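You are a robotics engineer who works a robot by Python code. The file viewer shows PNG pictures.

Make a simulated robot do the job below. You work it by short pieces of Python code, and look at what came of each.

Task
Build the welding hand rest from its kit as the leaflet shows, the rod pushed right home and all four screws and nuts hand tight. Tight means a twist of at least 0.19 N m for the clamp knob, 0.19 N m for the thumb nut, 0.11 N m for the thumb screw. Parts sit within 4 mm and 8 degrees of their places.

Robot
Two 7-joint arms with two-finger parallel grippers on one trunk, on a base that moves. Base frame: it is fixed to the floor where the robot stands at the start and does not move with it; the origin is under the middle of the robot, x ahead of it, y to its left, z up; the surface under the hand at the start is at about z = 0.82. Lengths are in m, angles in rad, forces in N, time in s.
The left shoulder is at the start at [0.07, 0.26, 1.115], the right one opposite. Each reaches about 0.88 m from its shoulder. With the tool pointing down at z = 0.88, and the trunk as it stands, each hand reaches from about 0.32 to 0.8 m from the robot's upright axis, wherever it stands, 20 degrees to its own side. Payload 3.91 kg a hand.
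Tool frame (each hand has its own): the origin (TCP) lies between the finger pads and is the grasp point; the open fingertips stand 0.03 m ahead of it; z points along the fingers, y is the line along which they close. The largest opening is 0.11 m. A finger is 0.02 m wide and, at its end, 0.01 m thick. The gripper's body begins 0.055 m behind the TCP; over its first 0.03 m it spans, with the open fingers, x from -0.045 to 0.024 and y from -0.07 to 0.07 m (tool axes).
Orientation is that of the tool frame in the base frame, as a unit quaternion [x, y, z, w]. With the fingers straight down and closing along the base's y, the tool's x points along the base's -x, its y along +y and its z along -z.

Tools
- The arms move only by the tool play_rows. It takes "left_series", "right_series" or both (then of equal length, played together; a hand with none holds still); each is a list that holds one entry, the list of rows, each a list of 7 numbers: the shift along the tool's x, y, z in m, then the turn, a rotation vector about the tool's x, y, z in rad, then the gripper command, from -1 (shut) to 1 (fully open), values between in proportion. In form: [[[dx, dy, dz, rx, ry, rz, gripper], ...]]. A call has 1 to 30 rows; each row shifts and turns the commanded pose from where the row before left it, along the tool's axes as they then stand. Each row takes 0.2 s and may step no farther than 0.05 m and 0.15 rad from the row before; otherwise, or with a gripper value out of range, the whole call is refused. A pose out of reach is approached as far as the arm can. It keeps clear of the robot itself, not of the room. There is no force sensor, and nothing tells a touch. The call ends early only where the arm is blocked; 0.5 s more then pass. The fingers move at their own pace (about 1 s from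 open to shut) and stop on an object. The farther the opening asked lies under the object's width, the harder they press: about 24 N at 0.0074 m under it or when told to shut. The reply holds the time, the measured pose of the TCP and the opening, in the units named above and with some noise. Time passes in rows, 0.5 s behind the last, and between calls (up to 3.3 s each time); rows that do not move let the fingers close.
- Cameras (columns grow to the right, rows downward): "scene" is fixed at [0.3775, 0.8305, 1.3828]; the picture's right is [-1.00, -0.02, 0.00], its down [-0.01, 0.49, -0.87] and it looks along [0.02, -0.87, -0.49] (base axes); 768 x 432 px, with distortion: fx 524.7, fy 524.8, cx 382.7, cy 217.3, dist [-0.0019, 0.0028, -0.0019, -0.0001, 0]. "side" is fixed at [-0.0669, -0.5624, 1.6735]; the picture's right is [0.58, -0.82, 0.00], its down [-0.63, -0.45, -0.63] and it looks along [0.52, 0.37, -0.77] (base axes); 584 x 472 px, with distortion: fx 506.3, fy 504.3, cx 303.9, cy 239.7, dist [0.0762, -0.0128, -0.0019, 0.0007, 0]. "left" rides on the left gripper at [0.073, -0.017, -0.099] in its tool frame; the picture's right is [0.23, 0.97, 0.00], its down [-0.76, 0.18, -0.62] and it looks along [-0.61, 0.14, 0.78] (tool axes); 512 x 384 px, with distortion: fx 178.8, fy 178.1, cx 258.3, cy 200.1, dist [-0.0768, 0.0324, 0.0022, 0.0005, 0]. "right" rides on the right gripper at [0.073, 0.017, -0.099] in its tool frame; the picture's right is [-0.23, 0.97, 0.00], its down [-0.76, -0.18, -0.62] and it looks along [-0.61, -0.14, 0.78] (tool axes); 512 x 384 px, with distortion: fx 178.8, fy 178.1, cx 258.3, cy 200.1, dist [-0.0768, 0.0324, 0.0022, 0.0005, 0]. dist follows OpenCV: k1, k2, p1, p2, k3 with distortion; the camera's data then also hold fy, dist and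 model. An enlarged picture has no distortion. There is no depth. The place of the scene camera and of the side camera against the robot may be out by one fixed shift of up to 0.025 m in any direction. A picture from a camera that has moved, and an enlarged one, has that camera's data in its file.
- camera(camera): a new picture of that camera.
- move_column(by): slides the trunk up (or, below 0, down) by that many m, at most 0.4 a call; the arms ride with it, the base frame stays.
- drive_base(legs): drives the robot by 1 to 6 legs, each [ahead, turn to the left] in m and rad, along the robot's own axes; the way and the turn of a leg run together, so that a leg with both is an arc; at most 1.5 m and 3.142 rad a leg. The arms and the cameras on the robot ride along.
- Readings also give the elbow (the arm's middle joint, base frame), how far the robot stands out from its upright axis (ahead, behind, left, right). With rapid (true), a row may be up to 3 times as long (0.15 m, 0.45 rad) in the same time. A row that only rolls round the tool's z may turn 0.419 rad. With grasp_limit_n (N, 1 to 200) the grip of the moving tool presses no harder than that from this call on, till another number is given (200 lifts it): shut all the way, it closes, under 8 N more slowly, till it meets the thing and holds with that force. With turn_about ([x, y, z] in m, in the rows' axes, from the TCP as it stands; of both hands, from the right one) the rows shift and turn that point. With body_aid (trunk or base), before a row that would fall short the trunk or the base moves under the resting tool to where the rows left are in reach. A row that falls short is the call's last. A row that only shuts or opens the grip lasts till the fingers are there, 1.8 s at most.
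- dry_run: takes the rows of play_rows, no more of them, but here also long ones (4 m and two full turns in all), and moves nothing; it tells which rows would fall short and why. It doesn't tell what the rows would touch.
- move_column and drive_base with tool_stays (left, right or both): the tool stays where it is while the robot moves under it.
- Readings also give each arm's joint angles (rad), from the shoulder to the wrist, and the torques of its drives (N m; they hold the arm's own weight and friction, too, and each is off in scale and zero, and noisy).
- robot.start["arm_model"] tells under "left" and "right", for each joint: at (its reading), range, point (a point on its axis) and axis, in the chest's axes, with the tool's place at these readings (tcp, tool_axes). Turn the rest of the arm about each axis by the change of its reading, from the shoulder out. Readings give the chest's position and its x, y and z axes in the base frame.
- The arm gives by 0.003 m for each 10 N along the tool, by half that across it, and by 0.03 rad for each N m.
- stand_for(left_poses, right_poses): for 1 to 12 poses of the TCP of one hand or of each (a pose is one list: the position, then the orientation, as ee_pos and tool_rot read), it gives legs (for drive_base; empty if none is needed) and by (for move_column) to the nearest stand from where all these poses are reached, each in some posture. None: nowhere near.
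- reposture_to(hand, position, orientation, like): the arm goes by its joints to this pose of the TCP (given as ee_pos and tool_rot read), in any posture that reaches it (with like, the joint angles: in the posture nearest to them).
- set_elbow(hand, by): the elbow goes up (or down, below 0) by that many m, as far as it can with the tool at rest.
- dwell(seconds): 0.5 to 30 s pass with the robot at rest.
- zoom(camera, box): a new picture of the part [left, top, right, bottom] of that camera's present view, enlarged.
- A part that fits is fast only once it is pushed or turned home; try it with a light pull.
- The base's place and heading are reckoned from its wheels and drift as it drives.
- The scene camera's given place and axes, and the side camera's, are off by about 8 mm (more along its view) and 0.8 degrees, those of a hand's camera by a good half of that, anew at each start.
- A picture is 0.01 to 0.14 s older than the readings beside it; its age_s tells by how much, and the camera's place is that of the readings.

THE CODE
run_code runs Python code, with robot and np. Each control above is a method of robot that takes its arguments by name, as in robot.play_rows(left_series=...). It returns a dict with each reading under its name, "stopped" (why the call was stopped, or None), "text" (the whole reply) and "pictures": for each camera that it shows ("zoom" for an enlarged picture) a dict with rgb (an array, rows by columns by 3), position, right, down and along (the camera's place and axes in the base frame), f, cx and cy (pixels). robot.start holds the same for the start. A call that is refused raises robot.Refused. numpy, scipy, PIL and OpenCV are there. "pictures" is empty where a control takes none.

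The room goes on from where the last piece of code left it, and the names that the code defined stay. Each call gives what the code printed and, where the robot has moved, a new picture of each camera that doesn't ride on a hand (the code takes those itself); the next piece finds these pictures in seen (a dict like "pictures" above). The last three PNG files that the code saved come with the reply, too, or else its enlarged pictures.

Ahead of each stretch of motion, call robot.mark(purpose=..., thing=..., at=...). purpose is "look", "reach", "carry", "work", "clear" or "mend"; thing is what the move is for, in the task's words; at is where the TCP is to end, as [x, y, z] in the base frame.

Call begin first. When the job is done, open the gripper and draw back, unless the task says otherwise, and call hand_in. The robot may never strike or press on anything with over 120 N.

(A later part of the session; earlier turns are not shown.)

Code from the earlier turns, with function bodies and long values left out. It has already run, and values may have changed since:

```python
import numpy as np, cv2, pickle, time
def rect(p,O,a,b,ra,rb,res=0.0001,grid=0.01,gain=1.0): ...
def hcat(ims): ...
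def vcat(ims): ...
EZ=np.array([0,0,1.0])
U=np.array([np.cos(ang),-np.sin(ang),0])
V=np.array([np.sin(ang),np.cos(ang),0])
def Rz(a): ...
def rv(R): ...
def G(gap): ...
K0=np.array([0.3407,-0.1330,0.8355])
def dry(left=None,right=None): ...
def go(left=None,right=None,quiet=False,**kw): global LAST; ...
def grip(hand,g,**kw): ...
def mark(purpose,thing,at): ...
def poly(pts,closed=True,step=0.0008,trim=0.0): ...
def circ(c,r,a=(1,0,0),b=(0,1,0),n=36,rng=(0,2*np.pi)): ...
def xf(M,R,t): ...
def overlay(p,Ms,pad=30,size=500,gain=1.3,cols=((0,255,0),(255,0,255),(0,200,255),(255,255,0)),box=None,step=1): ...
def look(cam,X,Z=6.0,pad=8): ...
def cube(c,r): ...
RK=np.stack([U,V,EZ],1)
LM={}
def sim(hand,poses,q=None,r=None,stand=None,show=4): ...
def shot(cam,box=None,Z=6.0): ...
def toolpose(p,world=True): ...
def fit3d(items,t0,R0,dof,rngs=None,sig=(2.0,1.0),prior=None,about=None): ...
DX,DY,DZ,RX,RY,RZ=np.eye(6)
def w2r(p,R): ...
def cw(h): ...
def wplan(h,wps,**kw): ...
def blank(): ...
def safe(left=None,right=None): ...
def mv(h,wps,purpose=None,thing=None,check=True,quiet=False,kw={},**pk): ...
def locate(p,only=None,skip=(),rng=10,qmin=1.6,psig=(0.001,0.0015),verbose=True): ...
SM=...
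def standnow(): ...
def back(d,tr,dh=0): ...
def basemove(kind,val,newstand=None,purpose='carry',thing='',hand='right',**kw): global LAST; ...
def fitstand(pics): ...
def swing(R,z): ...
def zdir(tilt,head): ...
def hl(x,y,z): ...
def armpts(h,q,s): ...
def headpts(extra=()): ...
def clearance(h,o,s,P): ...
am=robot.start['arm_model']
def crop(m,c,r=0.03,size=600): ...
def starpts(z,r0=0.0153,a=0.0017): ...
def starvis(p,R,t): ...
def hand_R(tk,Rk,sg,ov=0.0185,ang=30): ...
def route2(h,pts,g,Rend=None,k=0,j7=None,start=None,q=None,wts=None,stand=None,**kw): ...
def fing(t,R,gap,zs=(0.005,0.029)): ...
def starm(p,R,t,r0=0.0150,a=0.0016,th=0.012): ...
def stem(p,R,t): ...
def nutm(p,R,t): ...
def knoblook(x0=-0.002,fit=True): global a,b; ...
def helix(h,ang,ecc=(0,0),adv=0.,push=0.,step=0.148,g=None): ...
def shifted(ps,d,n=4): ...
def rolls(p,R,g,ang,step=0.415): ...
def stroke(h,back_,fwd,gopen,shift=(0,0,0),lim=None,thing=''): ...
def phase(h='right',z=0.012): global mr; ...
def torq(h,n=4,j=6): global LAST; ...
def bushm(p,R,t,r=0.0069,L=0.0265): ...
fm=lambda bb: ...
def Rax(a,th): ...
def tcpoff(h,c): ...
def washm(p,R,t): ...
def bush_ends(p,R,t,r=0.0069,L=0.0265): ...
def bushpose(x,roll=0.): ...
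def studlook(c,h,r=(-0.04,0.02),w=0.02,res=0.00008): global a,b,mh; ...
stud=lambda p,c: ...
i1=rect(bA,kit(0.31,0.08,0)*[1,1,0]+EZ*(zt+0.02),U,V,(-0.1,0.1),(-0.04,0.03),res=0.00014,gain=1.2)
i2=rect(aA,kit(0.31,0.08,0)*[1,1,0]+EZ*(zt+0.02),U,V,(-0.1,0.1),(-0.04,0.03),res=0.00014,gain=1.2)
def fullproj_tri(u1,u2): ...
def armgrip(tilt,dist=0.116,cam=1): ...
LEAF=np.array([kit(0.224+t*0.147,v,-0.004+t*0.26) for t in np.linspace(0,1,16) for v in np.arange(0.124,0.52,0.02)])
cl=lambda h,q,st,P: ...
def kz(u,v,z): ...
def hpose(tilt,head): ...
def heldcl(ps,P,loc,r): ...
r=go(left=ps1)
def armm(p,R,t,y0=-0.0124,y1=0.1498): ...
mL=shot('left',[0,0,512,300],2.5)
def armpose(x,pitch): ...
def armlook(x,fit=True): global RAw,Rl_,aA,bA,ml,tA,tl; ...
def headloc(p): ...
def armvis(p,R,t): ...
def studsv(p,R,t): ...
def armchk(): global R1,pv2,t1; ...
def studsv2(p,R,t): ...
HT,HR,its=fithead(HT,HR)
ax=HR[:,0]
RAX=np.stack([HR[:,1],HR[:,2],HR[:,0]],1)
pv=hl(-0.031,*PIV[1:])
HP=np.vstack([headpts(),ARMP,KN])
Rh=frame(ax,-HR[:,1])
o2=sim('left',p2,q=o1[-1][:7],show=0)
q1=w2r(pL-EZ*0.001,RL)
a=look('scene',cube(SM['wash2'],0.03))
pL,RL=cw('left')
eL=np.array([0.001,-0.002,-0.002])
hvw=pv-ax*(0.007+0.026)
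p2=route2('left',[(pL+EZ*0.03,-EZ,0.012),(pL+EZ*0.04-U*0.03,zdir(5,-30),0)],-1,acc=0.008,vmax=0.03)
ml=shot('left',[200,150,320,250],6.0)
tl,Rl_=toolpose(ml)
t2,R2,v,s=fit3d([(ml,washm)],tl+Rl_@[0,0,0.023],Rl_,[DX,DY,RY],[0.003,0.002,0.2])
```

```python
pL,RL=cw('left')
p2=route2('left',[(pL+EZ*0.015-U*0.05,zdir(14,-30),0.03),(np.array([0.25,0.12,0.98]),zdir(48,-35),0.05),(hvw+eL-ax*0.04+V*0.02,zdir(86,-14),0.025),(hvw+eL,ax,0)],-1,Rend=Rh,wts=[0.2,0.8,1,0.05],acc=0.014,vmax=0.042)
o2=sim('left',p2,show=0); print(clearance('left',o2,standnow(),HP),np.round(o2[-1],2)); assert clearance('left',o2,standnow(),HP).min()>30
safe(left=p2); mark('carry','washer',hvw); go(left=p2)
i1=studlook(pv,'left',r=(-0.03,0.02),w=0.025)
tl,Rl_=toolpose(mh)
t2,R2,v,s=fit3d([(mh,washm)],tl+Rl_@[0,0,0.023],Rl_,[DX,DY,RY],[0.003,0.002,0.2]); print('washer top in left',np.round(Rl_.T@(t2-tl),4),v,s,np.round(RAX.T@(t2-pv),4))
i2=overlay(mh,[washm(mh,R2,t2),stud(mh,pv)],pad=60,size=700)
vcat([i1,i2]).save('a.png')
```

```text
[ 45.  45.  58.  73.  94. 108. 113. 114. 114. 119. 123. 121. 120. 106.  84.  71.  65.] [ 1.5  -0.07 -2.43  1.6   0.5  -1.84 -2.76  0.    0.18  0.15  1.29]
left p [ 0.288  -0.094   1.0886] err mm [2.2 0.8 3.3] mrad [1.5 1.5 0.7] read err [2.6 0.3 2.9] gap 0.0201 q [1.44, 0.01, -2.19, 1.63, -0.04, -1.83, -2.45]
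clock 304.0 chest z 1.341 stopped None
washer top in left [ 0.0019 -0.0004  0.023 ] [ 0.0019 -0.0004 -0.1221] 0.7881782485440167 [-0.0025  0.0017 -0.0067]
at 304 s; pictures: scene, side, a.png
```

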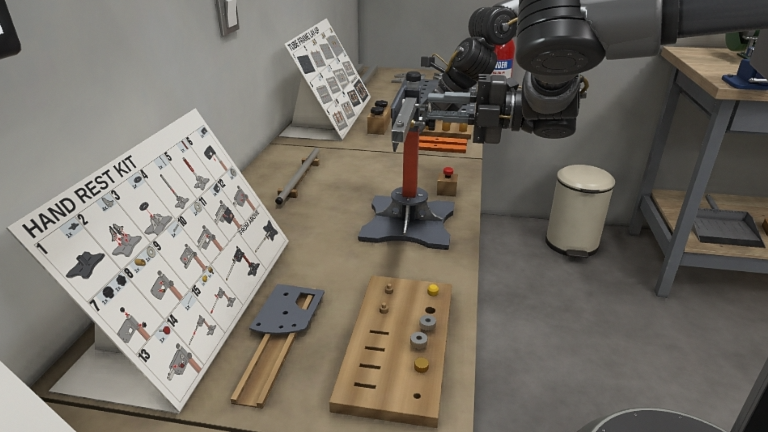

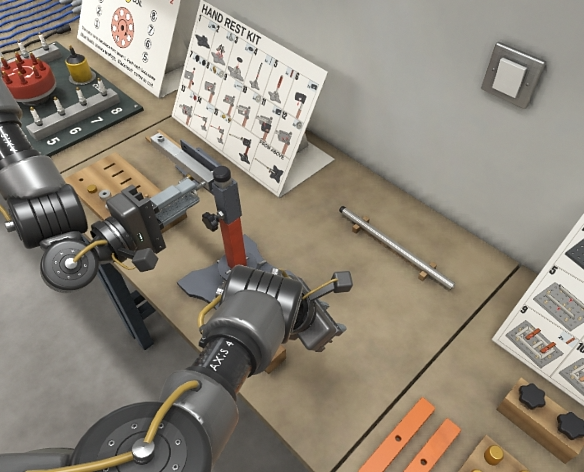

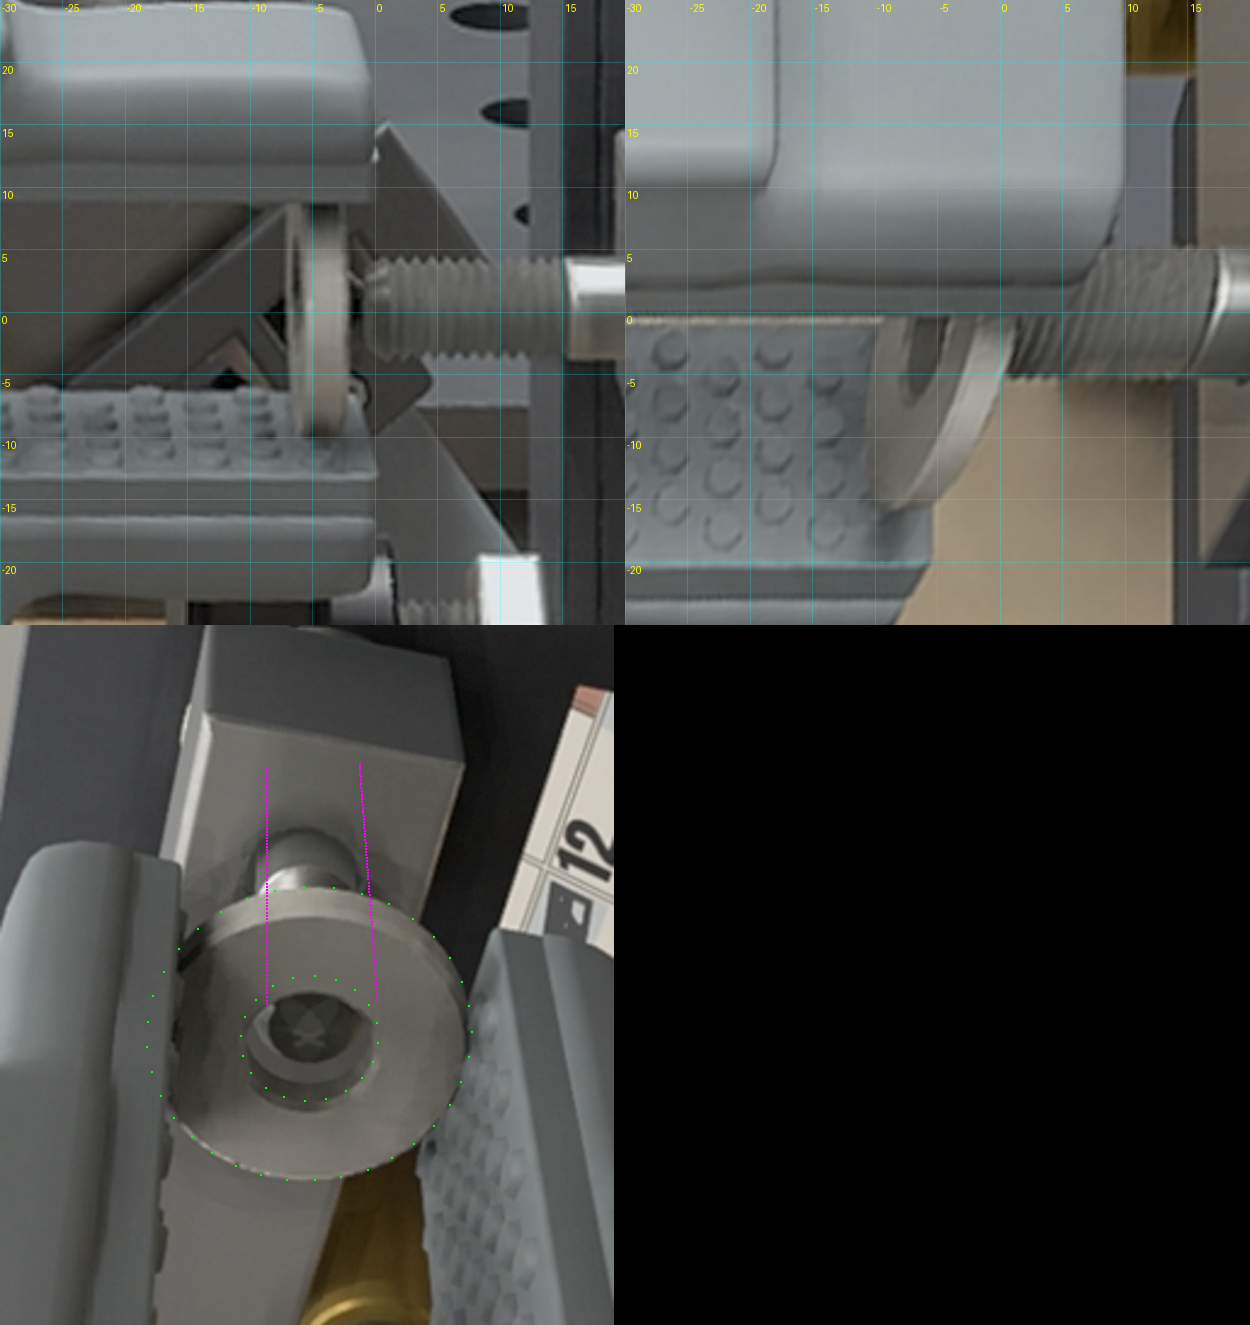

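```python
pL,RL=cw('left')
p1=pL+RAX@[0.0014,-0.0003,0]
ps=[w2r(p1,RL)+(-1.,)]*2; ps+=wplan('left',[(p1+ax*0.009,RL,None)],start=ps[-1],vmax=0.003,acc=0.002)
mark('carry','washer',p1+ax*0.02); go(left=ps)
i1=studlook(pv,'left',r=(-0.02,0.03),w=0.025)
tl,Rl_=toolpose(mh)
i2=overlay(mh,[washm(mh,Rl_,tl+Rl_@[0.0008,0,0.023])],pad=60,size=600)
vcat([i1,i2]).save('a.png')
```

```text
left p [ 0.2958 -0.0916  1.0889] err mm [0.9 3.4 4. ] mrad [2.1 0.8 2.3] read err [1.4 0.7 4.1] gap 0.0201 q [1.45, 0.02, -2.2, 1.61, -0.05, -1.8, -2.45]
clock 305.7 chest z 1.3409 stopped None
at 306 s; pictures: scene, side, a.png
```

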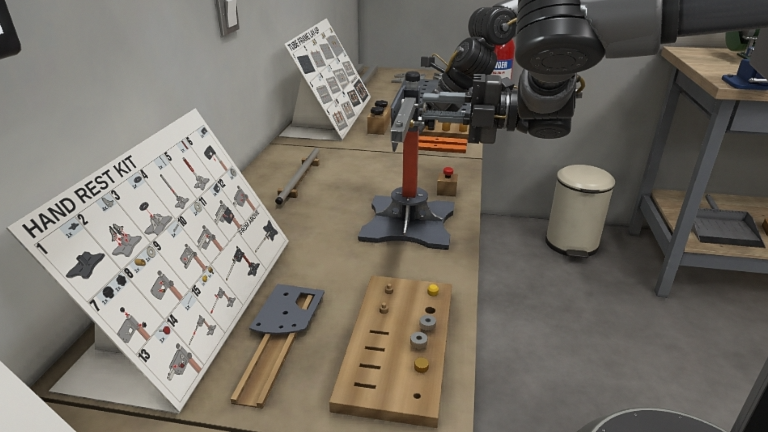

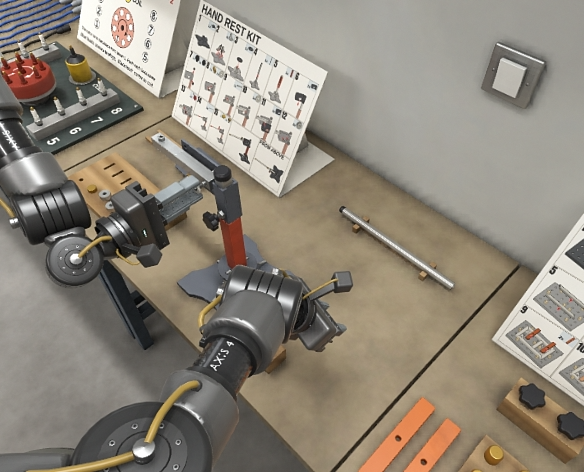

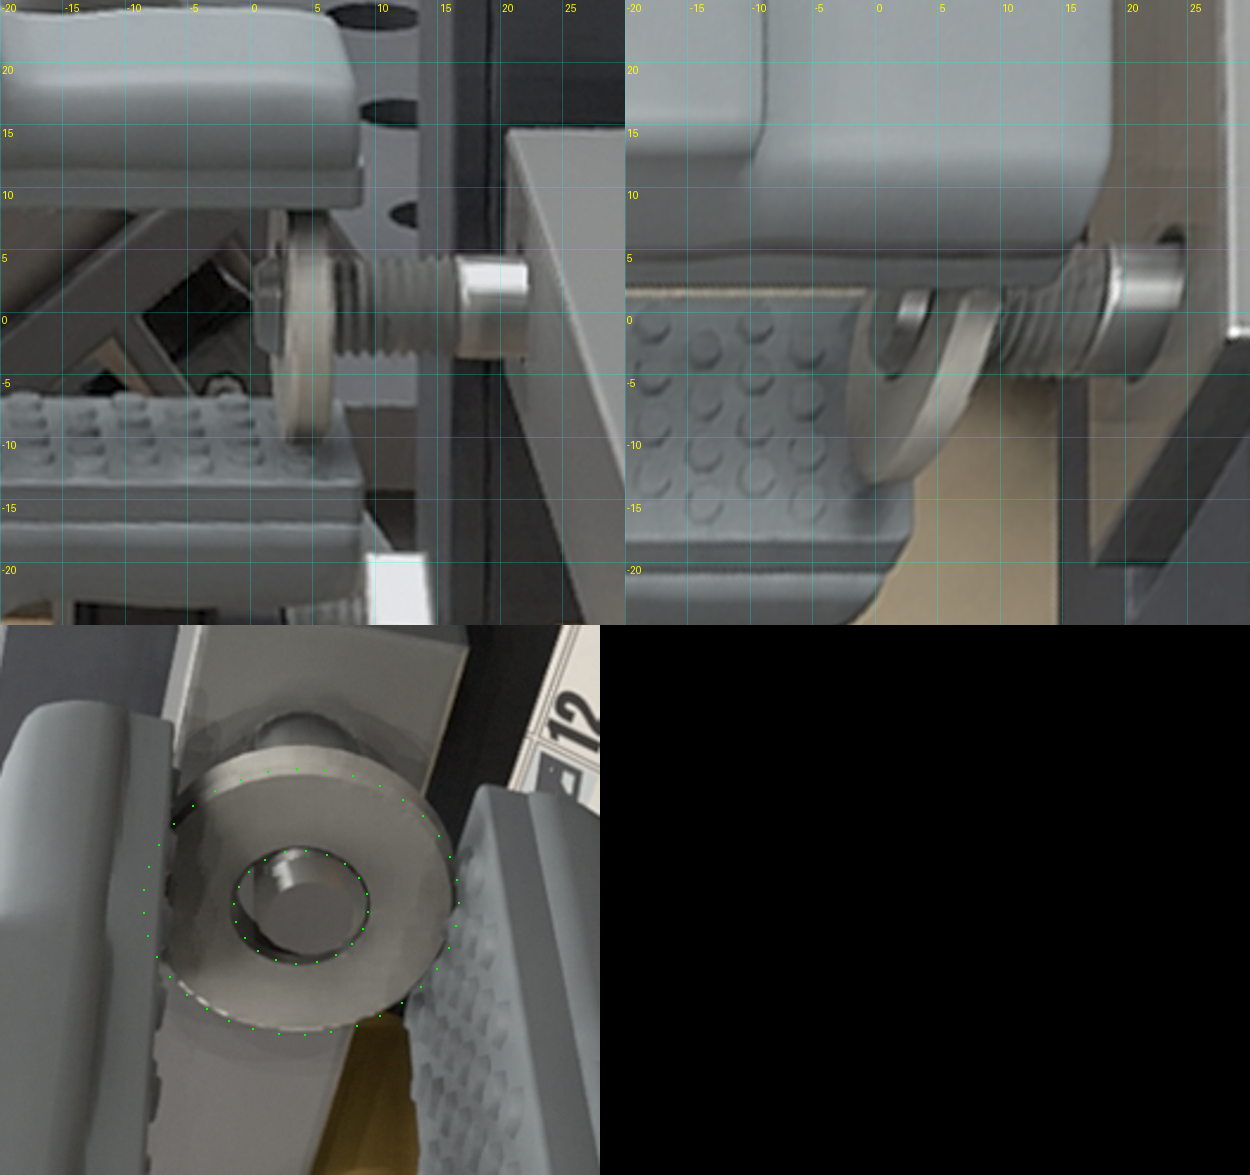

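```python
pL,RL=cw('left')
p1=pL+RAX@[-0.0007,-0.0003,0]
mv('left',[(p1+ax*0.002,RL,None,0.001),(p1+ax*0.0135,RL,None)],'carry','washer',vmax=0.004,acc=0.002)
i1=studlook(pv,'left',r=(-0.01,0.04),w=0.025)
mark('clear','washer',p1); grip('left',G(0.03),quiet=True)
i2=studlook(pv,'left',r=(-0.01,0.04),w=0.025)
vcat([i1,i2]).save('a.png')
```

```text
left p [ 0.3079 -0.0968  1.0886] err mm [-0.3  1.2  4. ] mrad [-0.1  1.5  1.2] read err [1.2 1.6 4.2] gap 0.0201 q [1.45, 0.02, -2.19, 1.58, -0.06, -1.76, -2.44]
clock 307.2 chest z 1.3409 stopped None
at 308 s; pictures: scene, side, a.png
```

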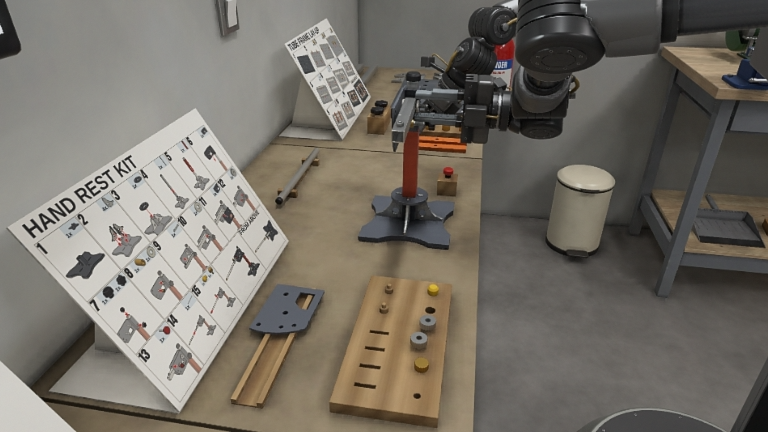

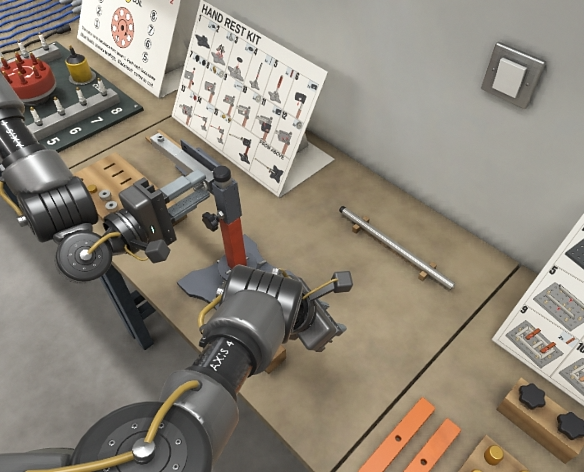

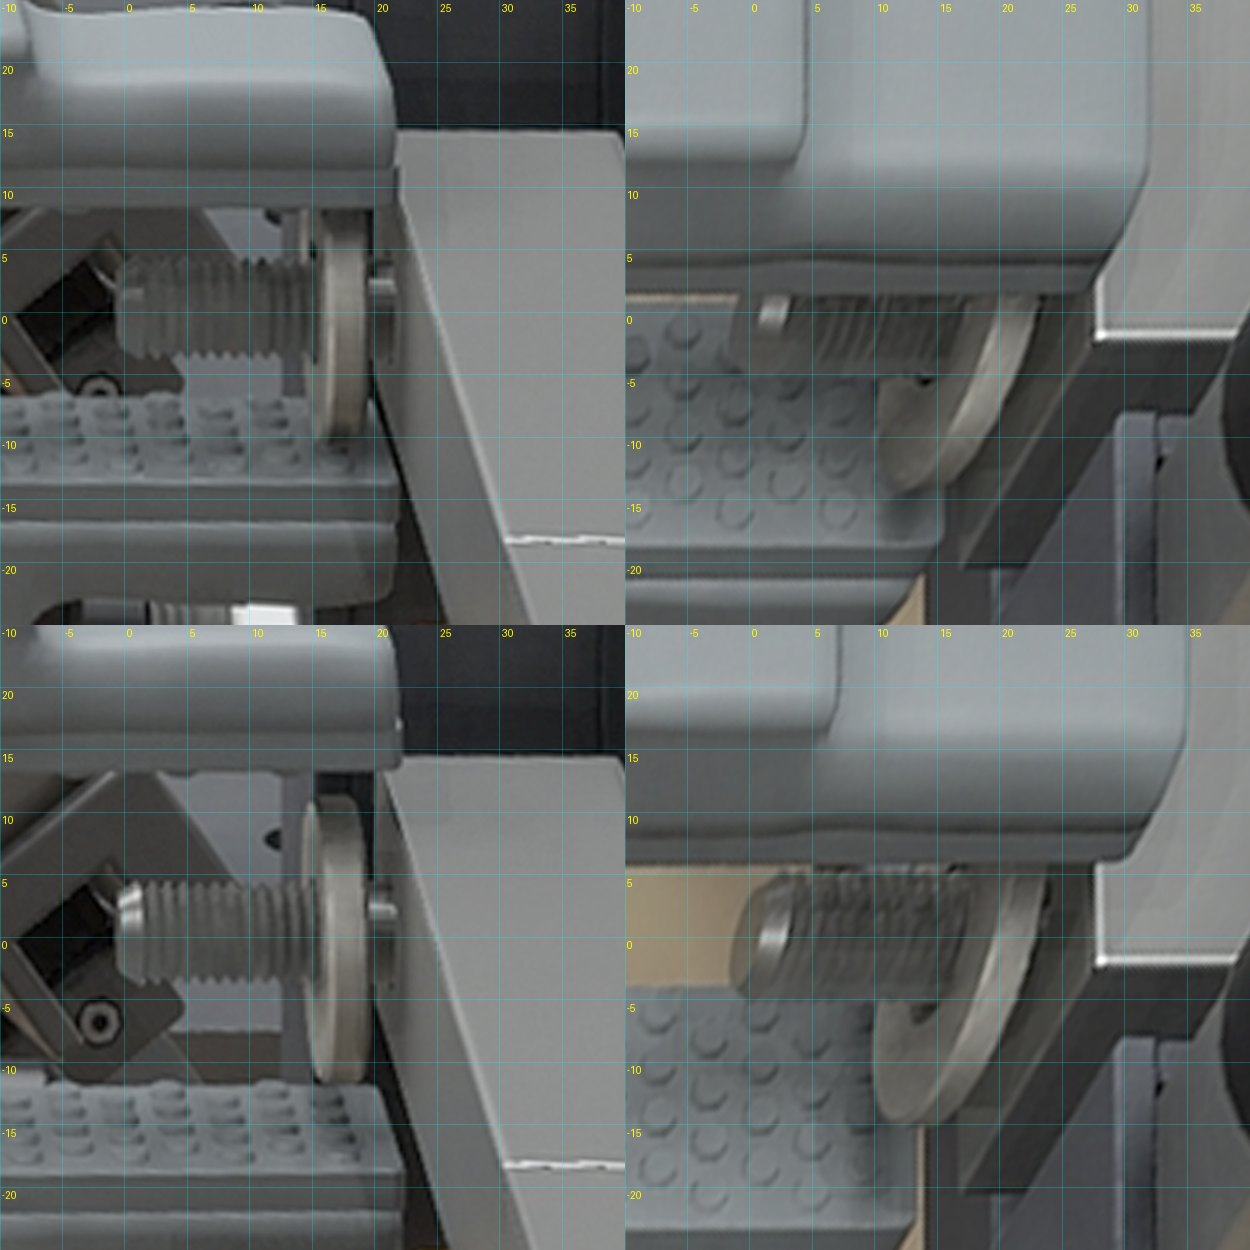

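```python
print({k:np.round(RK.T@(LM[k][0]-K0),4).tolist() for k in LM if k.startswith('cv')})
cp=LM['cv_p'][0]; cs=LM['cv_s'][0]
aC=look('scene',[cp+U*a_+V*b_ for a_ in(-0.075,0.035) for b_ in(-0.035,0.105)])
# cover frame = head axes: x down (through the plate), y along the plate, z toward its top edge
d=cs-cp; an=np.arctan2(d@U,d@V)-np.arctan2(-0.0165,0.0449); print('turn',an,np.linalg.norm(d),np.hypot(0.0165,0.0449))
cy=V*np.cos(an)+U*np.sin(an); CR=np.stack([-EZ,cy,np.cross(-EZ,cy)],1); CP=np.array([cp[0],cp[1],0.834]); print(CR,cp)
i1=rect(aC,CP,-CR[:,1],CR[:,2],(-0.105,0.035),(-0.07,0.035),res=0.00015,gain=1.3)
i2=rect(mL,CP,-CR[:,1],CR[:,2],(-0.105,0.035),(-0.07,0.035),res=0.0003,gain=1.3)
hcat([i1,i2]).save('a.png')
```

```text
{'cv_p': [0.1675, 0.2945, 0.0021], 'cv_s': [0.1527, 0.3401, 0.0022], 'cv_1': [0.1843, 0.374, 0.0022], 'cv_2': [0.1479, 0.3731, 0.0022], 'cv_3': [0.1295, 0.3661, 0.0023]}
turn 0.038166452614266044 0.047878429922966 0.04783576068173266
[[-0.      0.2022  0.9794]
 [-0.      0.9794 -0.2022]
 [-1.      0.      0.    ]] [0.5536 0.1268 0.8338]
at 308 s; pictures: a.png
```

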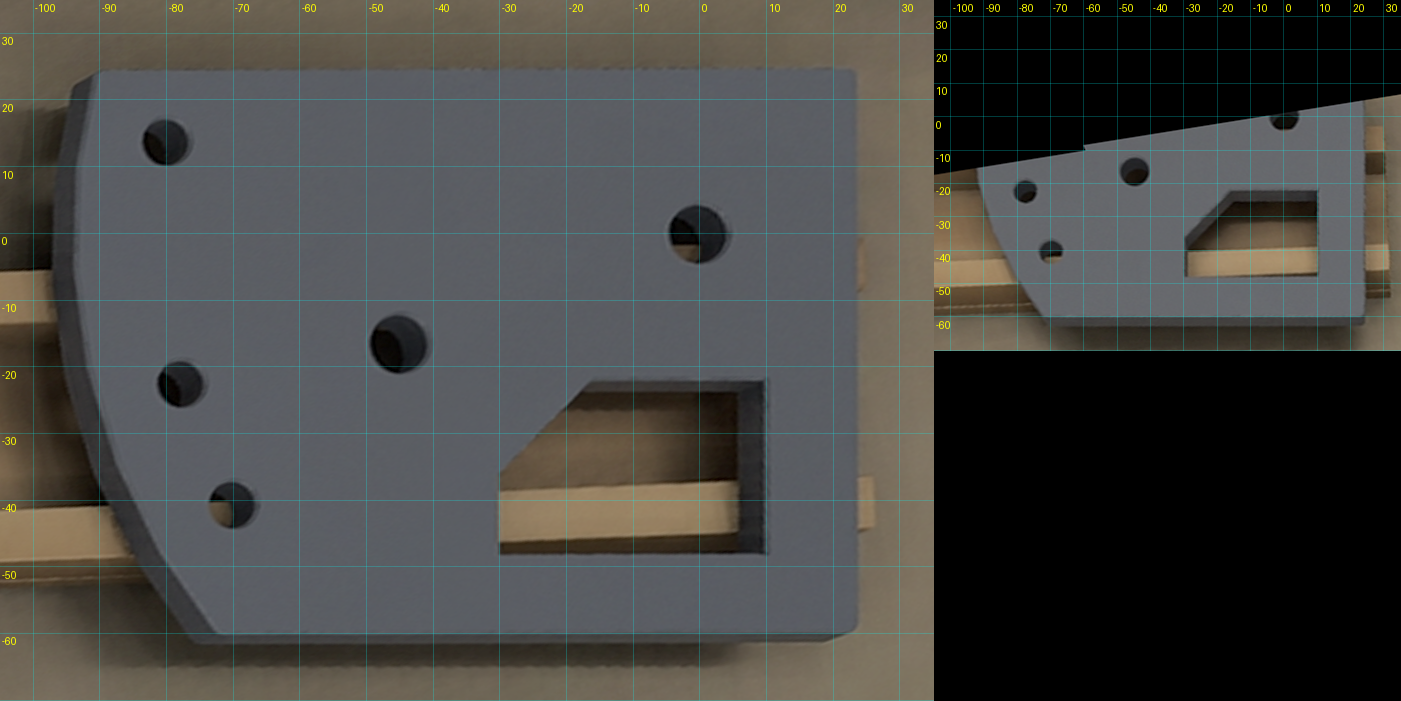

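```python
CP[2]=0.8338
s0=standnow(); fw=np.array([np.cos(s0[2]),np.sin(s0[2]),0])
Rcg=np.stack([np.array([0,-1.,0]),np.array([0,0,-1.]),np.array([1.,0,0])],1); print(np.linalg.det(Rcg))
pcg=np.array([-0.0187,0.035,-0.018])       # TCP in the cover frame (x through the plate, origin: pivot on the outer face)
pC,RC=CP+CR@pcg,CR@Rcg; print(np.round(pC,4),np.round(RC,2))
pL,RL=cw('left')
for D in(0.14,0.17,0.2):
    sF=back(-D,s0[3]); ride_=pC+EZ*0.085-U*0.03; Rride=swing(RC,zdir(12,-19))
    ps1=route2('left',[(pL-ax*0.04,RL[:,2],0.015),(pL-ax*0.075+V*0.10-EZ*0.04,zdir(60,-25),0.06),(ride_-fw*D-U*0.07-V*0.02+EZ*0.0,zdir(25,-25),0.04),(ride_-fw*D,Rride[:,2],0)],G(0.097),Rend=Rride,wts=[0.001,1,1,0.3])
    o1=sim('left',ps1,show=0)
    ps2=wplan('left',[(pC+EZ*0.03,RC,None,0.015),(pC,RC,None)],start=w2r(ride_,Rride)+(0.,))
    o2=sim('left',ps2,q=o1[-1][:7],stand=sF,show=0)
    try: safe(left=ps1+wplan('left',[(pC-fw*D,RC,None)],start=ps1[-1])); ok='ok'
    except Exception as e: ok=str(e)[:100]
    print(D,len(ps1),np.round(o1[-1][:7],2),np.round(o2[-1][:7],2),clearance('left',o1,s0,HP).min(),[cl('left',o1[-1][:7],back(-x*D,s0[3]),HP) for x in(0.3,0.6,1)],clearance('left',o2,sF,LEAF).min(),ok)
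print(np.round([p[2] for p in ps1[:8]],2))
blank()
```

```text
1.0
[0.543  0.1647 0.8525] [[-0.2  -0.98  0.  ]
 [-0.98  0.2   0.  ]
 [ 0.    0.   -1.  ]]
0.14 15 [ 1.    0.6  -0.91  1.21 -1.46 -0.63 -2.65] [ 1.23  0.18 -1.96  0.25 -1.11  0.33 -2.8 ] 53.0 [53.0, 62.0, 98.0] 36.0 ok
0.17 15 [ 1.    0.68 -1.    1.39 -1.46 -0.57 -2.51] [ 1.08  0.41 -1.15  0.62 -1.3  -0.42 -2.95] 53.0 [56.0, 58.0, 98.0] 36.0 left hand would fall short: row 9, 10, 11, 12, 13, 14, 15 (row 9: joint 5, 7 at its end (1 is at the
0.2 15 [ 0.99  0.74 -1.06  1.55 -1.46 -0.55 -2.39] [ 1.03  0.51 -1.18  0.9  -1.34 -0.42 -2.77] 54.0 [60.0, 55.0, 98.0] 36.0 left hand would fall short: row 9, 10, 11, 12, 13, 14, 15 (row 9: joint 5, 7 at its end (1 is at the
[-0.45 -0.44 -0.28 -0.13  0.03  0.18  0.32  0.42]
at 308 s; pictures: scene, side, z.png
```

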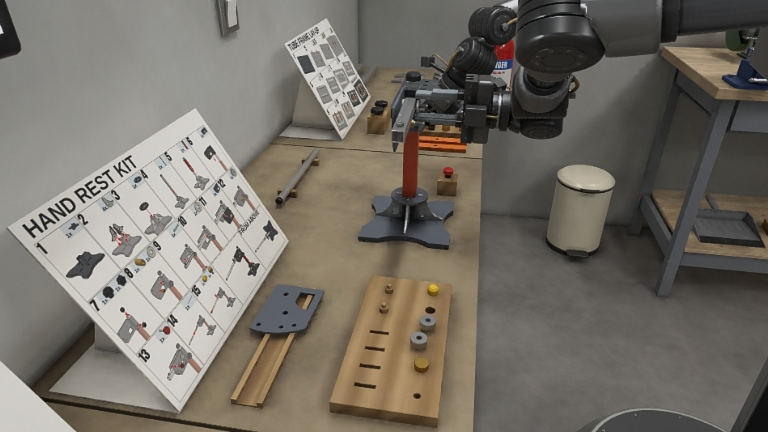

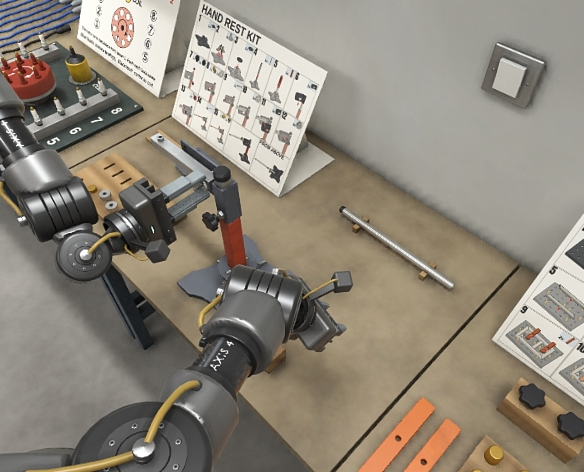

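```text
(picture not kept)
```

```python
Rcg=np.stack([np.array([0,1.,0]),np.array([0,0,1.]),np.array([1.,0,0])],1); print(np.linalg.det(Rcg))
pC,RC=CP+CR@pcg,CR@Rcg
def coverpose(x,dy=0.):
    """tool pose with the cover's inner face at head-x = x"""
    return hl(x-0.004,0.0403+dy,0.06)+HR@pcg,HR@Rcg
for D in(0.17,0.2):
  for k in(0,-1):
    sF=back(-D,s0[3]); ride_=pC+EZ*0.085-U*0.03; Rride=swing(RC,zdir(10,-19))
    ps1=route2('left',[(pL-ax*0.045,RL[:,2],0.015),(pL-ax*0.08+V*0.13-EZ*0.04,zdir(55,-35),0.06),(ride_-fw*D-U*0.05,zdir(20,-30),0.04),(ride_-fw*D,Rride[:,2],0)],G(0.097),Rend=Rride,k=k,wts=[0.001,1,1,0.15])
    o1=sim('left',ps1,show=0)
    ps2=wplan('left',[(pC+EZ*0.03,RC,None,0.015),(pC,RC,None)],start=w2r(ride_,Rride)+(0.,))
    o2=sim('left',ps2,q=o1[-1][:7],stand=sF,show=0)
    ph,Rh=coverpose(-0.049)
    ps3=route2('left',[(np.array([0.24,0.13,0.98]),zdir(48,-35),0.05),(ph-ax*0.04+V*0.02,zdir(86,-14),0.025),(ph,ax,0)],-1,Rend=Rh,start=(ride_-fw*D,Rride,-1))
    o3=sim('left',ps3,q=o1[-1][:7],show=0)
    try: safe(left=ps1+wplan('left',[(pC-fw*D,RC,None)],start=ps1[-1])); safe(left=ps1+ps3); ok='ok'
    except Exception as e: ok=str(e)[:100]
    print(D,k,len(ps1),np.round(o1[-1][:7],2),np.round(o2[-1][:7],2),np.round(o3[-1][:7],2),clearance('left',o1,s0,HP).min(),[cl('left',o1[-1][:7],back(-x*D,s0[3]),HP) for x in(0.3,0.6,1)],clearance('left',o2,sF,LEAF).min(),clearance('left',o3,s0,HP).min(),ok)
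blank()
```

```text
1.0
0.17 0 29 [ 1.3   0.61 -0.83  2.51 -1.46 -0.02 -3.  ] [ 1.17  0.59 -0.83  2.51 -1.46 -0.04 -3.  ] [ 1.84 -0.4  -2.56  1.78 -1.46 -0.81 -3.  ] 54.0 [212.0, 171.0, 126.0] 372.0 67.0 left hand would fall short: row 7, 8, 9, 10, 11, 12, 13, 14, 15, 16, 17, 18 (row 7: joint 3, 7 at it
0.17 -1 32 [ 0.46  0.03  0.21  1.57 -0.1  -1.86 -1.56] [ 0.59  0.09  0.14  1.06 -0.09 -1.66 -1.52] [ 0.12 -0.4  -0.45  1.68  0.65 -0.13 -2.04] 55.0 [107.0, 97.0, 84.0] 36.0 80.0 ok
0.2 0 29 [ 1.49  0.68 -1.18  2.51 -1.46 -0.08 -3.  ] [ 1.42  0.68 -1.18  2.51 -1.46 -0.06 -3.  ] [ 1.84 -0.4  -2.56  1.78 -1.46 -0.81 -3.  ] 54.0 [191.0, 143.0, 95.0] 339.0 67.0 left hand would fall short: row 7, 8, 9, 10, 11, 12, 13, 14, 15, 16, 17, 18 (row 7: joint 3, 7 at it
0.2 -1 32 [ 0.39  0.02  0.22  1.69 -0.07 -1.9  -1.6 ] [ 0.5   0.07  0.16  1.23 -0.07 -1.73 -1.55] [ 0.12 -0.4  -0.45  1.68  0.65 -0.13 -2.04] 55.0 [113.0, 98.0, 80.0] 36.0 80.0 ok
at 308 s; pictures: scene, side, z.png
```

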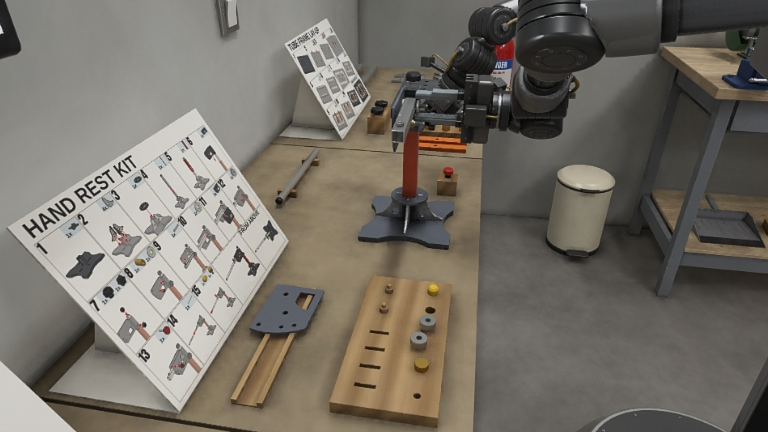

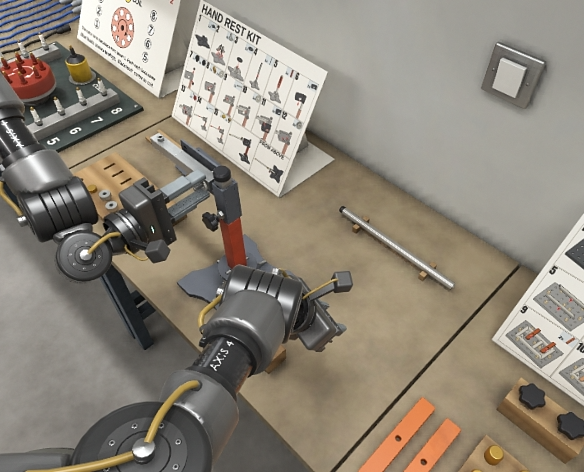

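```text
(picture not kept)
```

```python
Rcg=np.stack([np.array([0,-1.,0]),np.array([0,0,-1.]),np.array([1.,0,0])],1)
pC,RC=CP+CR@pcg,CR@Rcg
for D in(0.17,0.19):
  for hd_ in(-35,-55):
    sF=back(-D,s0[3]); ride_=pC+EZ*0.075-U*0.02; Rride=Rz(0.2)@swing(RC,zdir(8,-50))
    ps1=route2('left',[(pL-ax*0.055+V*0.003,zdir(89,-11),0.02),(np.array([0.25,0.12,0.98]),zdir(52,hd_),0.05),(ride_-fw*D-U*0.05-V*0.02,zdir(18,hd_),0.03),(ride_-fw*D,Rride[:,2],0)],G(0.097),Rend=Rride,wts=[0.001,1,0.8,0.2],vmax=0.042)
    o1=sim('left',ps1,show=0)
    ps2=wplan('left',[(pC+EZ*0.03,RC,None,0.015),(pC,RC,None)],start=w2r(ride_,Rride)+(0.,))
    o2=sim('left',ps2,q=o1[-1][:7],stand=sF,show=0)
    ph,Rh=coverpose(-0.049)
    ps3=route2('left',[(np.array([0.24,0.13,0.98]),zdir(48,-35),0.05),(ph-ax*0.04+V*0.02,zdir(86,-14),0.025),(ph,ax,0)],-1,Rend=Rh,start=(ride_-fw*D,Rride,-1))
    o3=sim('left',ps3,q=o1[-1][:7],show=0)
    try: safe(left=ps1+wplan('left',[(pC-fw*D,RC,None)],start=ps1[-1])); safe(left=ps1+ps3); ok='ok'
    except Exception as e: ok=str(e)[:100]
    print(D,hd_,len(ps1),np.round(o1[-1][:7],2),np.round(o2[-1][:7],2),np.round(o3[-1][:7],2),clearance('left',o1,s0,HP).min(),[cl('left',o1[-1][:7],back(-x*D,s0[3]),HP) for x in(0.3,0.6,1)],clearance('left',o2,sF,LEAF).min(),clearance('left',o3,s0,HP).min(),ok)
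blank()
```

```text
0.17 -35 16 [ 1.59  0.6  -2.23  1.4  -0.8   0.05 -1.98] [ 1.41  0.37 -2.35  0.94 -0.78  0.32 -2.25] [ 1.47  0.03 -2.36  1.71  0.1  -1.87 -2.44] 54.0 [68.0, 85.0, 127.0] 36.0 64.0 left hand would fall short: row 7, 8 (row 7: joint 3 at its end (1 is at the shoulder); short by 0.0
0.17 -55 18 [ 1.71  0.5  -2.56  1.44 -0.55  0.14 -1.81] [ 1.47  0.33 -2.56  0.99 -0.6   0.39 -2.09] [ 1.47  0.03 -2.36  1.71  0.1  -1.87 -2.44] 54.0 [68.0, 85.0, 127.0] 36.0 64.0 left hand would fall short: row 7, 8, 9, 10, 11 (row 7: joint 3 at its end (1 is at the shoulder); s
0.19 -35 16 [ 1.6   0.64 -2.25  1.49 -0.8   0.   -1.94] [ 1.44  0.42 -2.34  1.08 -0.77  0.24 -2.21] [ 1.47  0.03 -2.36  1.71  0.1  -1.87 -2.44] 54.0 [68.0, 81.0, 127.0] 36.0 74.0 left hand would fall short: row 7, 8 (row 7: joint 3 at its end (1 is at the shoulder); short by 0.0
0.19 -55 18 [ 1.72  0.53 -2.56  1.52 -0.55  0.08 -1.8 ] [ 1.5   0.37 -2.56  1.12 -0.59  0.32 -2.06] [ 1.47  0.03 -2.36  1.71  0.1  -1.87 -2.44] 54.0 [68.0, 81.0, 127.0] 36.0 74.0 left hand would fall short: row 7, 8, 9, 10, 11 (row 7: joint 3 at its end (1 is at the shoulder); s
at 308 s; pictures: scene, side, z.png
```

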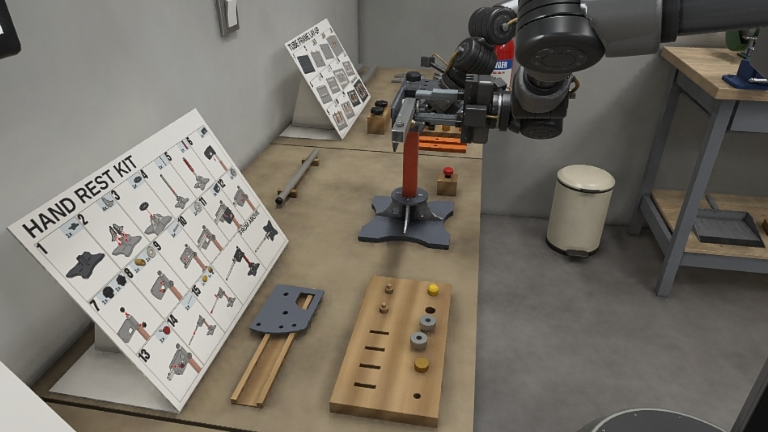

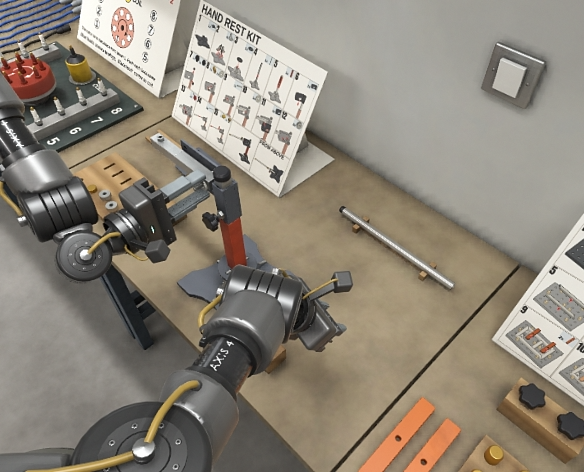

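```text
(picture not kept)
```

```python
D=0.18; sF=back(-D,s0[3]); res=[]
LO,HI=np.array(am['left']['range']).T
marg=lambda o: float(np.minimum(o[:,:7]-LO,HI-o[:,:7]).min())
for hd_ in(-30,-22):
  for via in([0.25,0.12,0.98],[0.25,0.09,1.0],[0.23,0.09,1.02]):
    ride_=pC+EZ*0.075-U*0.02; Rride=Rz(0.15)@swing(RC,zdir(8,-40))
    ps1=route2('left',[(pL-ax*0.055+V*0.003,zdir(89,-11),0.02),(np.array(via),zdir(52,hd_),0.05),(ride_-fw*D-U*0.05-V*0.02,zdir(18,-35),0.03),(ride_-fw*D,Rride[:,2],0)],G(0.097),Rend=Rride,wts=[0.001,1,0.8,0.2],vmax=0.042)
    o1=sim('left',ps1,show=0)
    ps2=wplan('left',[(pC+EZ*0.03,RC,None,0.015),(pC,RC,None)],start=w2r(ride_,Rride)+(0.,))
    o2=sim('left',ps2,q=o1[-1][:7],stand=sF,show=0)
    try: safe(left=ps1+wplan('left',[(pC-fw*D,RC,None)],start=ps1[-1])); ok='ok'
    except Exception as e: ok=str(e)[28:100]
    print(hd_,via,len(ps1),round(marg(o1),2),np.round(o1[-1][:7],2),np.round(o2[-1][:7],2),clearance('left',o1,s0,HP).min(),ok); res.append((ps1,ok))
blank()
```

```text
-30 [0.25, 0.12, 0.98] 16 0.01 [ 1.69  0.54 -2.48  1.48 -0.63  0.08 -1.88] [ 1.49  0.35 -2.55  1.06 -0.6   0.35 -2.08] 53.0 ok
-30 [0.25, 0.09, 1.0] 16 0.15 [ 1.2   0.7  -1.41  1.34 -1.28 -0.31 -2.3 ] [ 1.17  0.46 -1.55  0.81 -1.21 -0.14 -2.7 ] 53.0 ok
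-30 [0.23, 0.09, 1.02] 16 0.0 [ 1.02  0.65 -1.04  1.29 -1.46 -0.5  -2.41] [ 1.07  0.45 -1.19  0.74 -1.31 -0.4  -2.87] 53.0 ok
-22 [0.25, 0.12, 0.98] 16 0.03 [ 1.04  0.66 -1.08  1.29 -1.44 -0.47 -2.4 ] [ 1.08  0.45 -1.23  0.74 -1.3  -0.37 -2.85] 53.0 ok
-22 [0.25, 0.09, 1.0] 15 0.0 [ 0.69  0.24  0.08  0.93 -1.46 -1.51 -3.  ] [ 0.99  0.42 -0.9   0.69 -1.36 -0.62 -3.  ] 54.0 ok
-22 [0.23, 0.09, 1.02] 15 0.0 [ 1.02  0.65 -1.04  1.29 -1.46 -0.5  -2.41] [ 1.07  0.45 -1.19  0.74 -1.31 -0.4  -2.87] 54.0 row 8, 9, 10, 11, 12, 13, 14, 15 (row 8: joint 5, 7 at its end (1 is at
at 308 s; pictures: scene, side, z.png
```

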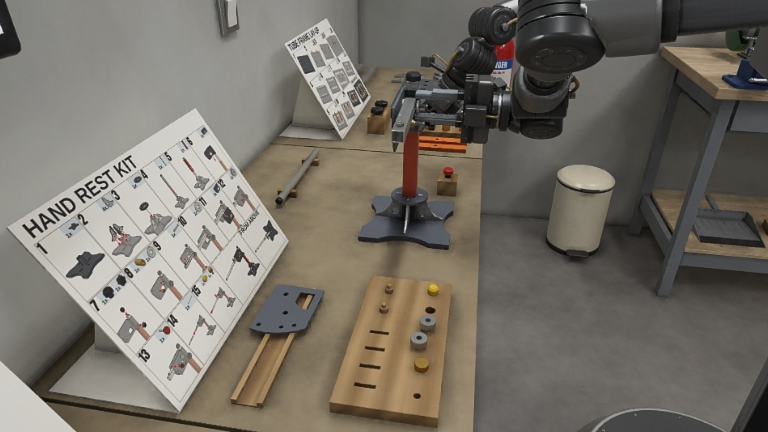

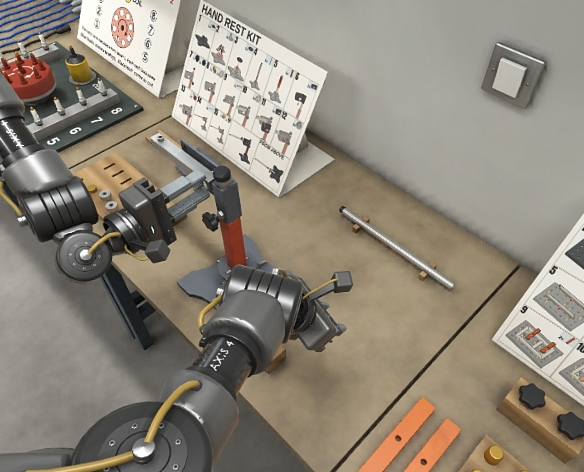

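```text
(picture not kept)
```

```python
ps1=route2('left',[(pL-ax*0.055+V*0.003,zdir(89,-11),0.02),(np.array([0.25,0.103,0.992]),zdir(52,-30),0.05),(ride_-fw*D-U*0.05-V*0.02,zdir(18,-35),0.03),(ride_-fw*D,Rride[:,2],0)],G(0.097),Rend=Rride,wts=[0.001,1,0.8,0.2],vmax=0.042)
safe(left=ps1); mark('reach','cover plate',pC); r=go(left=ps1); assert not r['stopped']
q=np.array(r['left_joint angles']); c=min(cl('left',q,back(-x*D,s0[3]),HP) for x in(0.3,0.6,1)); print(c,dry(left=wplan('left',[(pC-fw*D,RC,None)]))); assert c>40
basemove('drive',[[D,0]],newstand=9,purpose='reach',thing='cover plate',hand='left')
mL=shot('left',[60,0,460,260],2.5)
locate(mL,only=['cv_p','cv_s','cv_1','cv_2','cv_3'],rng=20,psig=(.004,.002)); fitstand([mL])
def coverm(p,R,t,x=0.):
    """outer face of the cover; origin: pivot hole on that face"""
    th=np.linspace(np.arcsin(-0.0602/0.0937),np.arcsin(0.0243/0.0937),14)
    P=[[x,-0.0236,0.0243],[x,-0.0236,-0.0602]]+[[x,0.0937*np.cos(a_),0.0937*np.sin(a_)] for a_ in th]
    Wd=[[x,-0.01,-0.022],[x,-0.01,-0.048],[x,0.03,-0.048],[x,0.03,-0.036],[x,0.016,-0.022]]
    M=[poly(P,step=0.0015),poly(Wd,step=0.0015)]+[circ([x,y,z],r,a=(0,1,0),b=(0,0,1),n=20) for y,z,r in((0,0,0.0045),(0.0449,-0.0165,0.0045),(0.08,0.0137,0.0035),(0.0778,-0.0226,0.0035),(0.0701,-0.0407,0.0035))]
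    return xf(np.concatenate(M),R,t)
overlay(mL,coverm(mL,CR,CP),pad=100,size=900).save('a.png')
```

```text
left p [0.3582 0.2205 0.9328] err mm [1.  1.7 5.3] mrad [ 2.6 -4.1 -1.1] read err [2.9 2.1 5.4] gap 0.0973 q [1.52, 0.66, -2.05, 1.44, -0.94, -0.05, -2.08]
clock 311.9 chest z 1.3387 stopped None
64.0 every row is in reach
drive None [-0.1378  0.0326 -0.3396  0.2251]
left p [0.5262 0.1613 0.9309] err mm [-0.2  2.6  3.4] mrad [ 3.5 -3.5 -0.8] read err [-0.2  3.3  2.8] gap 0.0973 q [1.52, 0.66, -2.05, 1.44, -0.94, -0.05, -2.08]
right p [ 0.4738 -0.428   0.9559] err mm [ 0.1  0.5 -4.1] mrad [ 0.4 -2.1 10.5] read err [-0.3  0.  -4. ] gap 0.0383 q [1.32, 0.45, -1.68, 1.16, -0.74, -0.45, -0.97]
clock 313.9 chest z 1.3388 stopped None
locate dp [-0.  -1.1  0.3 -0.2  0.2  0.8] {'cv_p': 0.2, 'cv_s': 0.0, 'cv_1': 0.2, 'cv_2': 0.1, 'cv_3': 0.1}
stand 9 [-1.5262  4.1696 10.4743] [-0. -0. -0.]
at 314 s; pictures: scene, side, a.png
```

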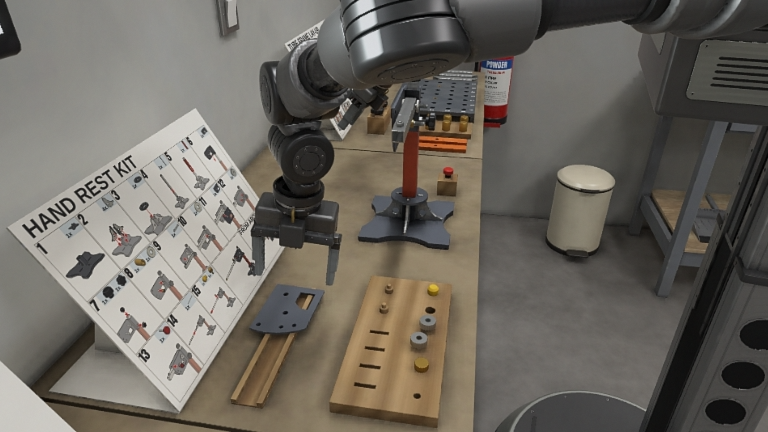

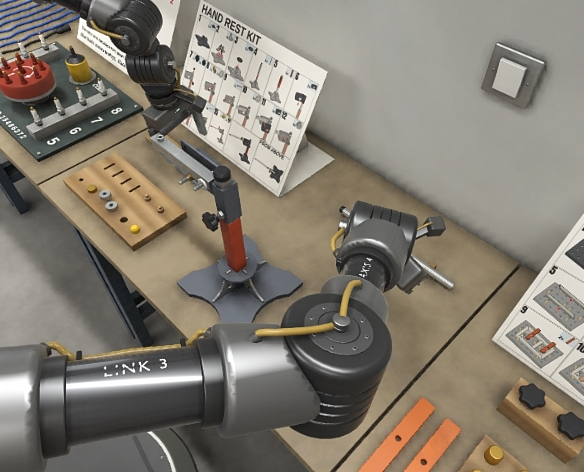

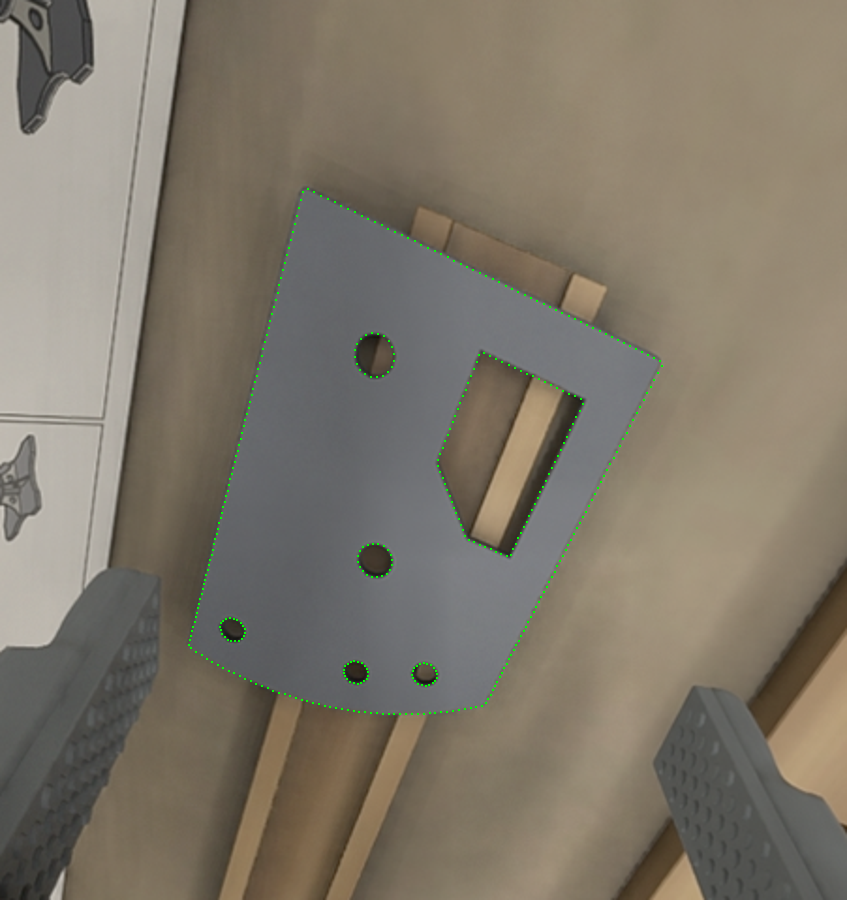

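```python
eL=np.array([-0.0005,-0.0022,-0.0025])
mv('left',[(pC+eL+EZ*0.03,RC,None,0.015),(pC+eL,RC,None)],'reach','cover plate',vmax=0.025,acc=0.01)
ml=shot('left',[130,60,420,300],3.0); tl,Rl_=toolpose(ml)
t1,R1,v,s=fit3d([(ml,coverm)],CP,CR,[DX,DY,DZ,RX],[0.002,0.002,0.002,0.01]); print(v,s,'tcp in cover',np.round(R1.T@(tl-t1),4),np.round(rv((R1@Rcg).T@Rl_),4))
a=look('scene',[CP+CR@[0,0.035,z]+EZ*h_ for z in(-0.08,0.05) for h_ in(-0.02,0.03)])
vcat([overlay(ml,coverm(ml,R1,t1),pad=100,size=800),rect(a,CP+CR@[0,0.0445,-0.018],-CR[:,2],EZ,(-0.07,0.07),(-0.025,0.02),res=0.00015,grid=0.005)]).save('a.png')
```

```text
left p [0.5429 0.1559 0.8554] err mm [-2.8  3.3  5.4] mrad [ 2.3 -6.6  0.6] read err [-2.   2.9  5.7] gap 0.0973 q [1.38, 0.44, -2.16, 0.98, -0.91, 0.19, -2.35]
clock 315.5 chest z 1.3409 stopped None
[ 0.0001 -0.0015 -0.     -0.0011] 0.9591756750255072 tcp in cover [-0.0216  0.0368 -0.0214] [ 0.006  -0.0036  0.0005]
at 316 s; pictures: scene, side, a.png
```

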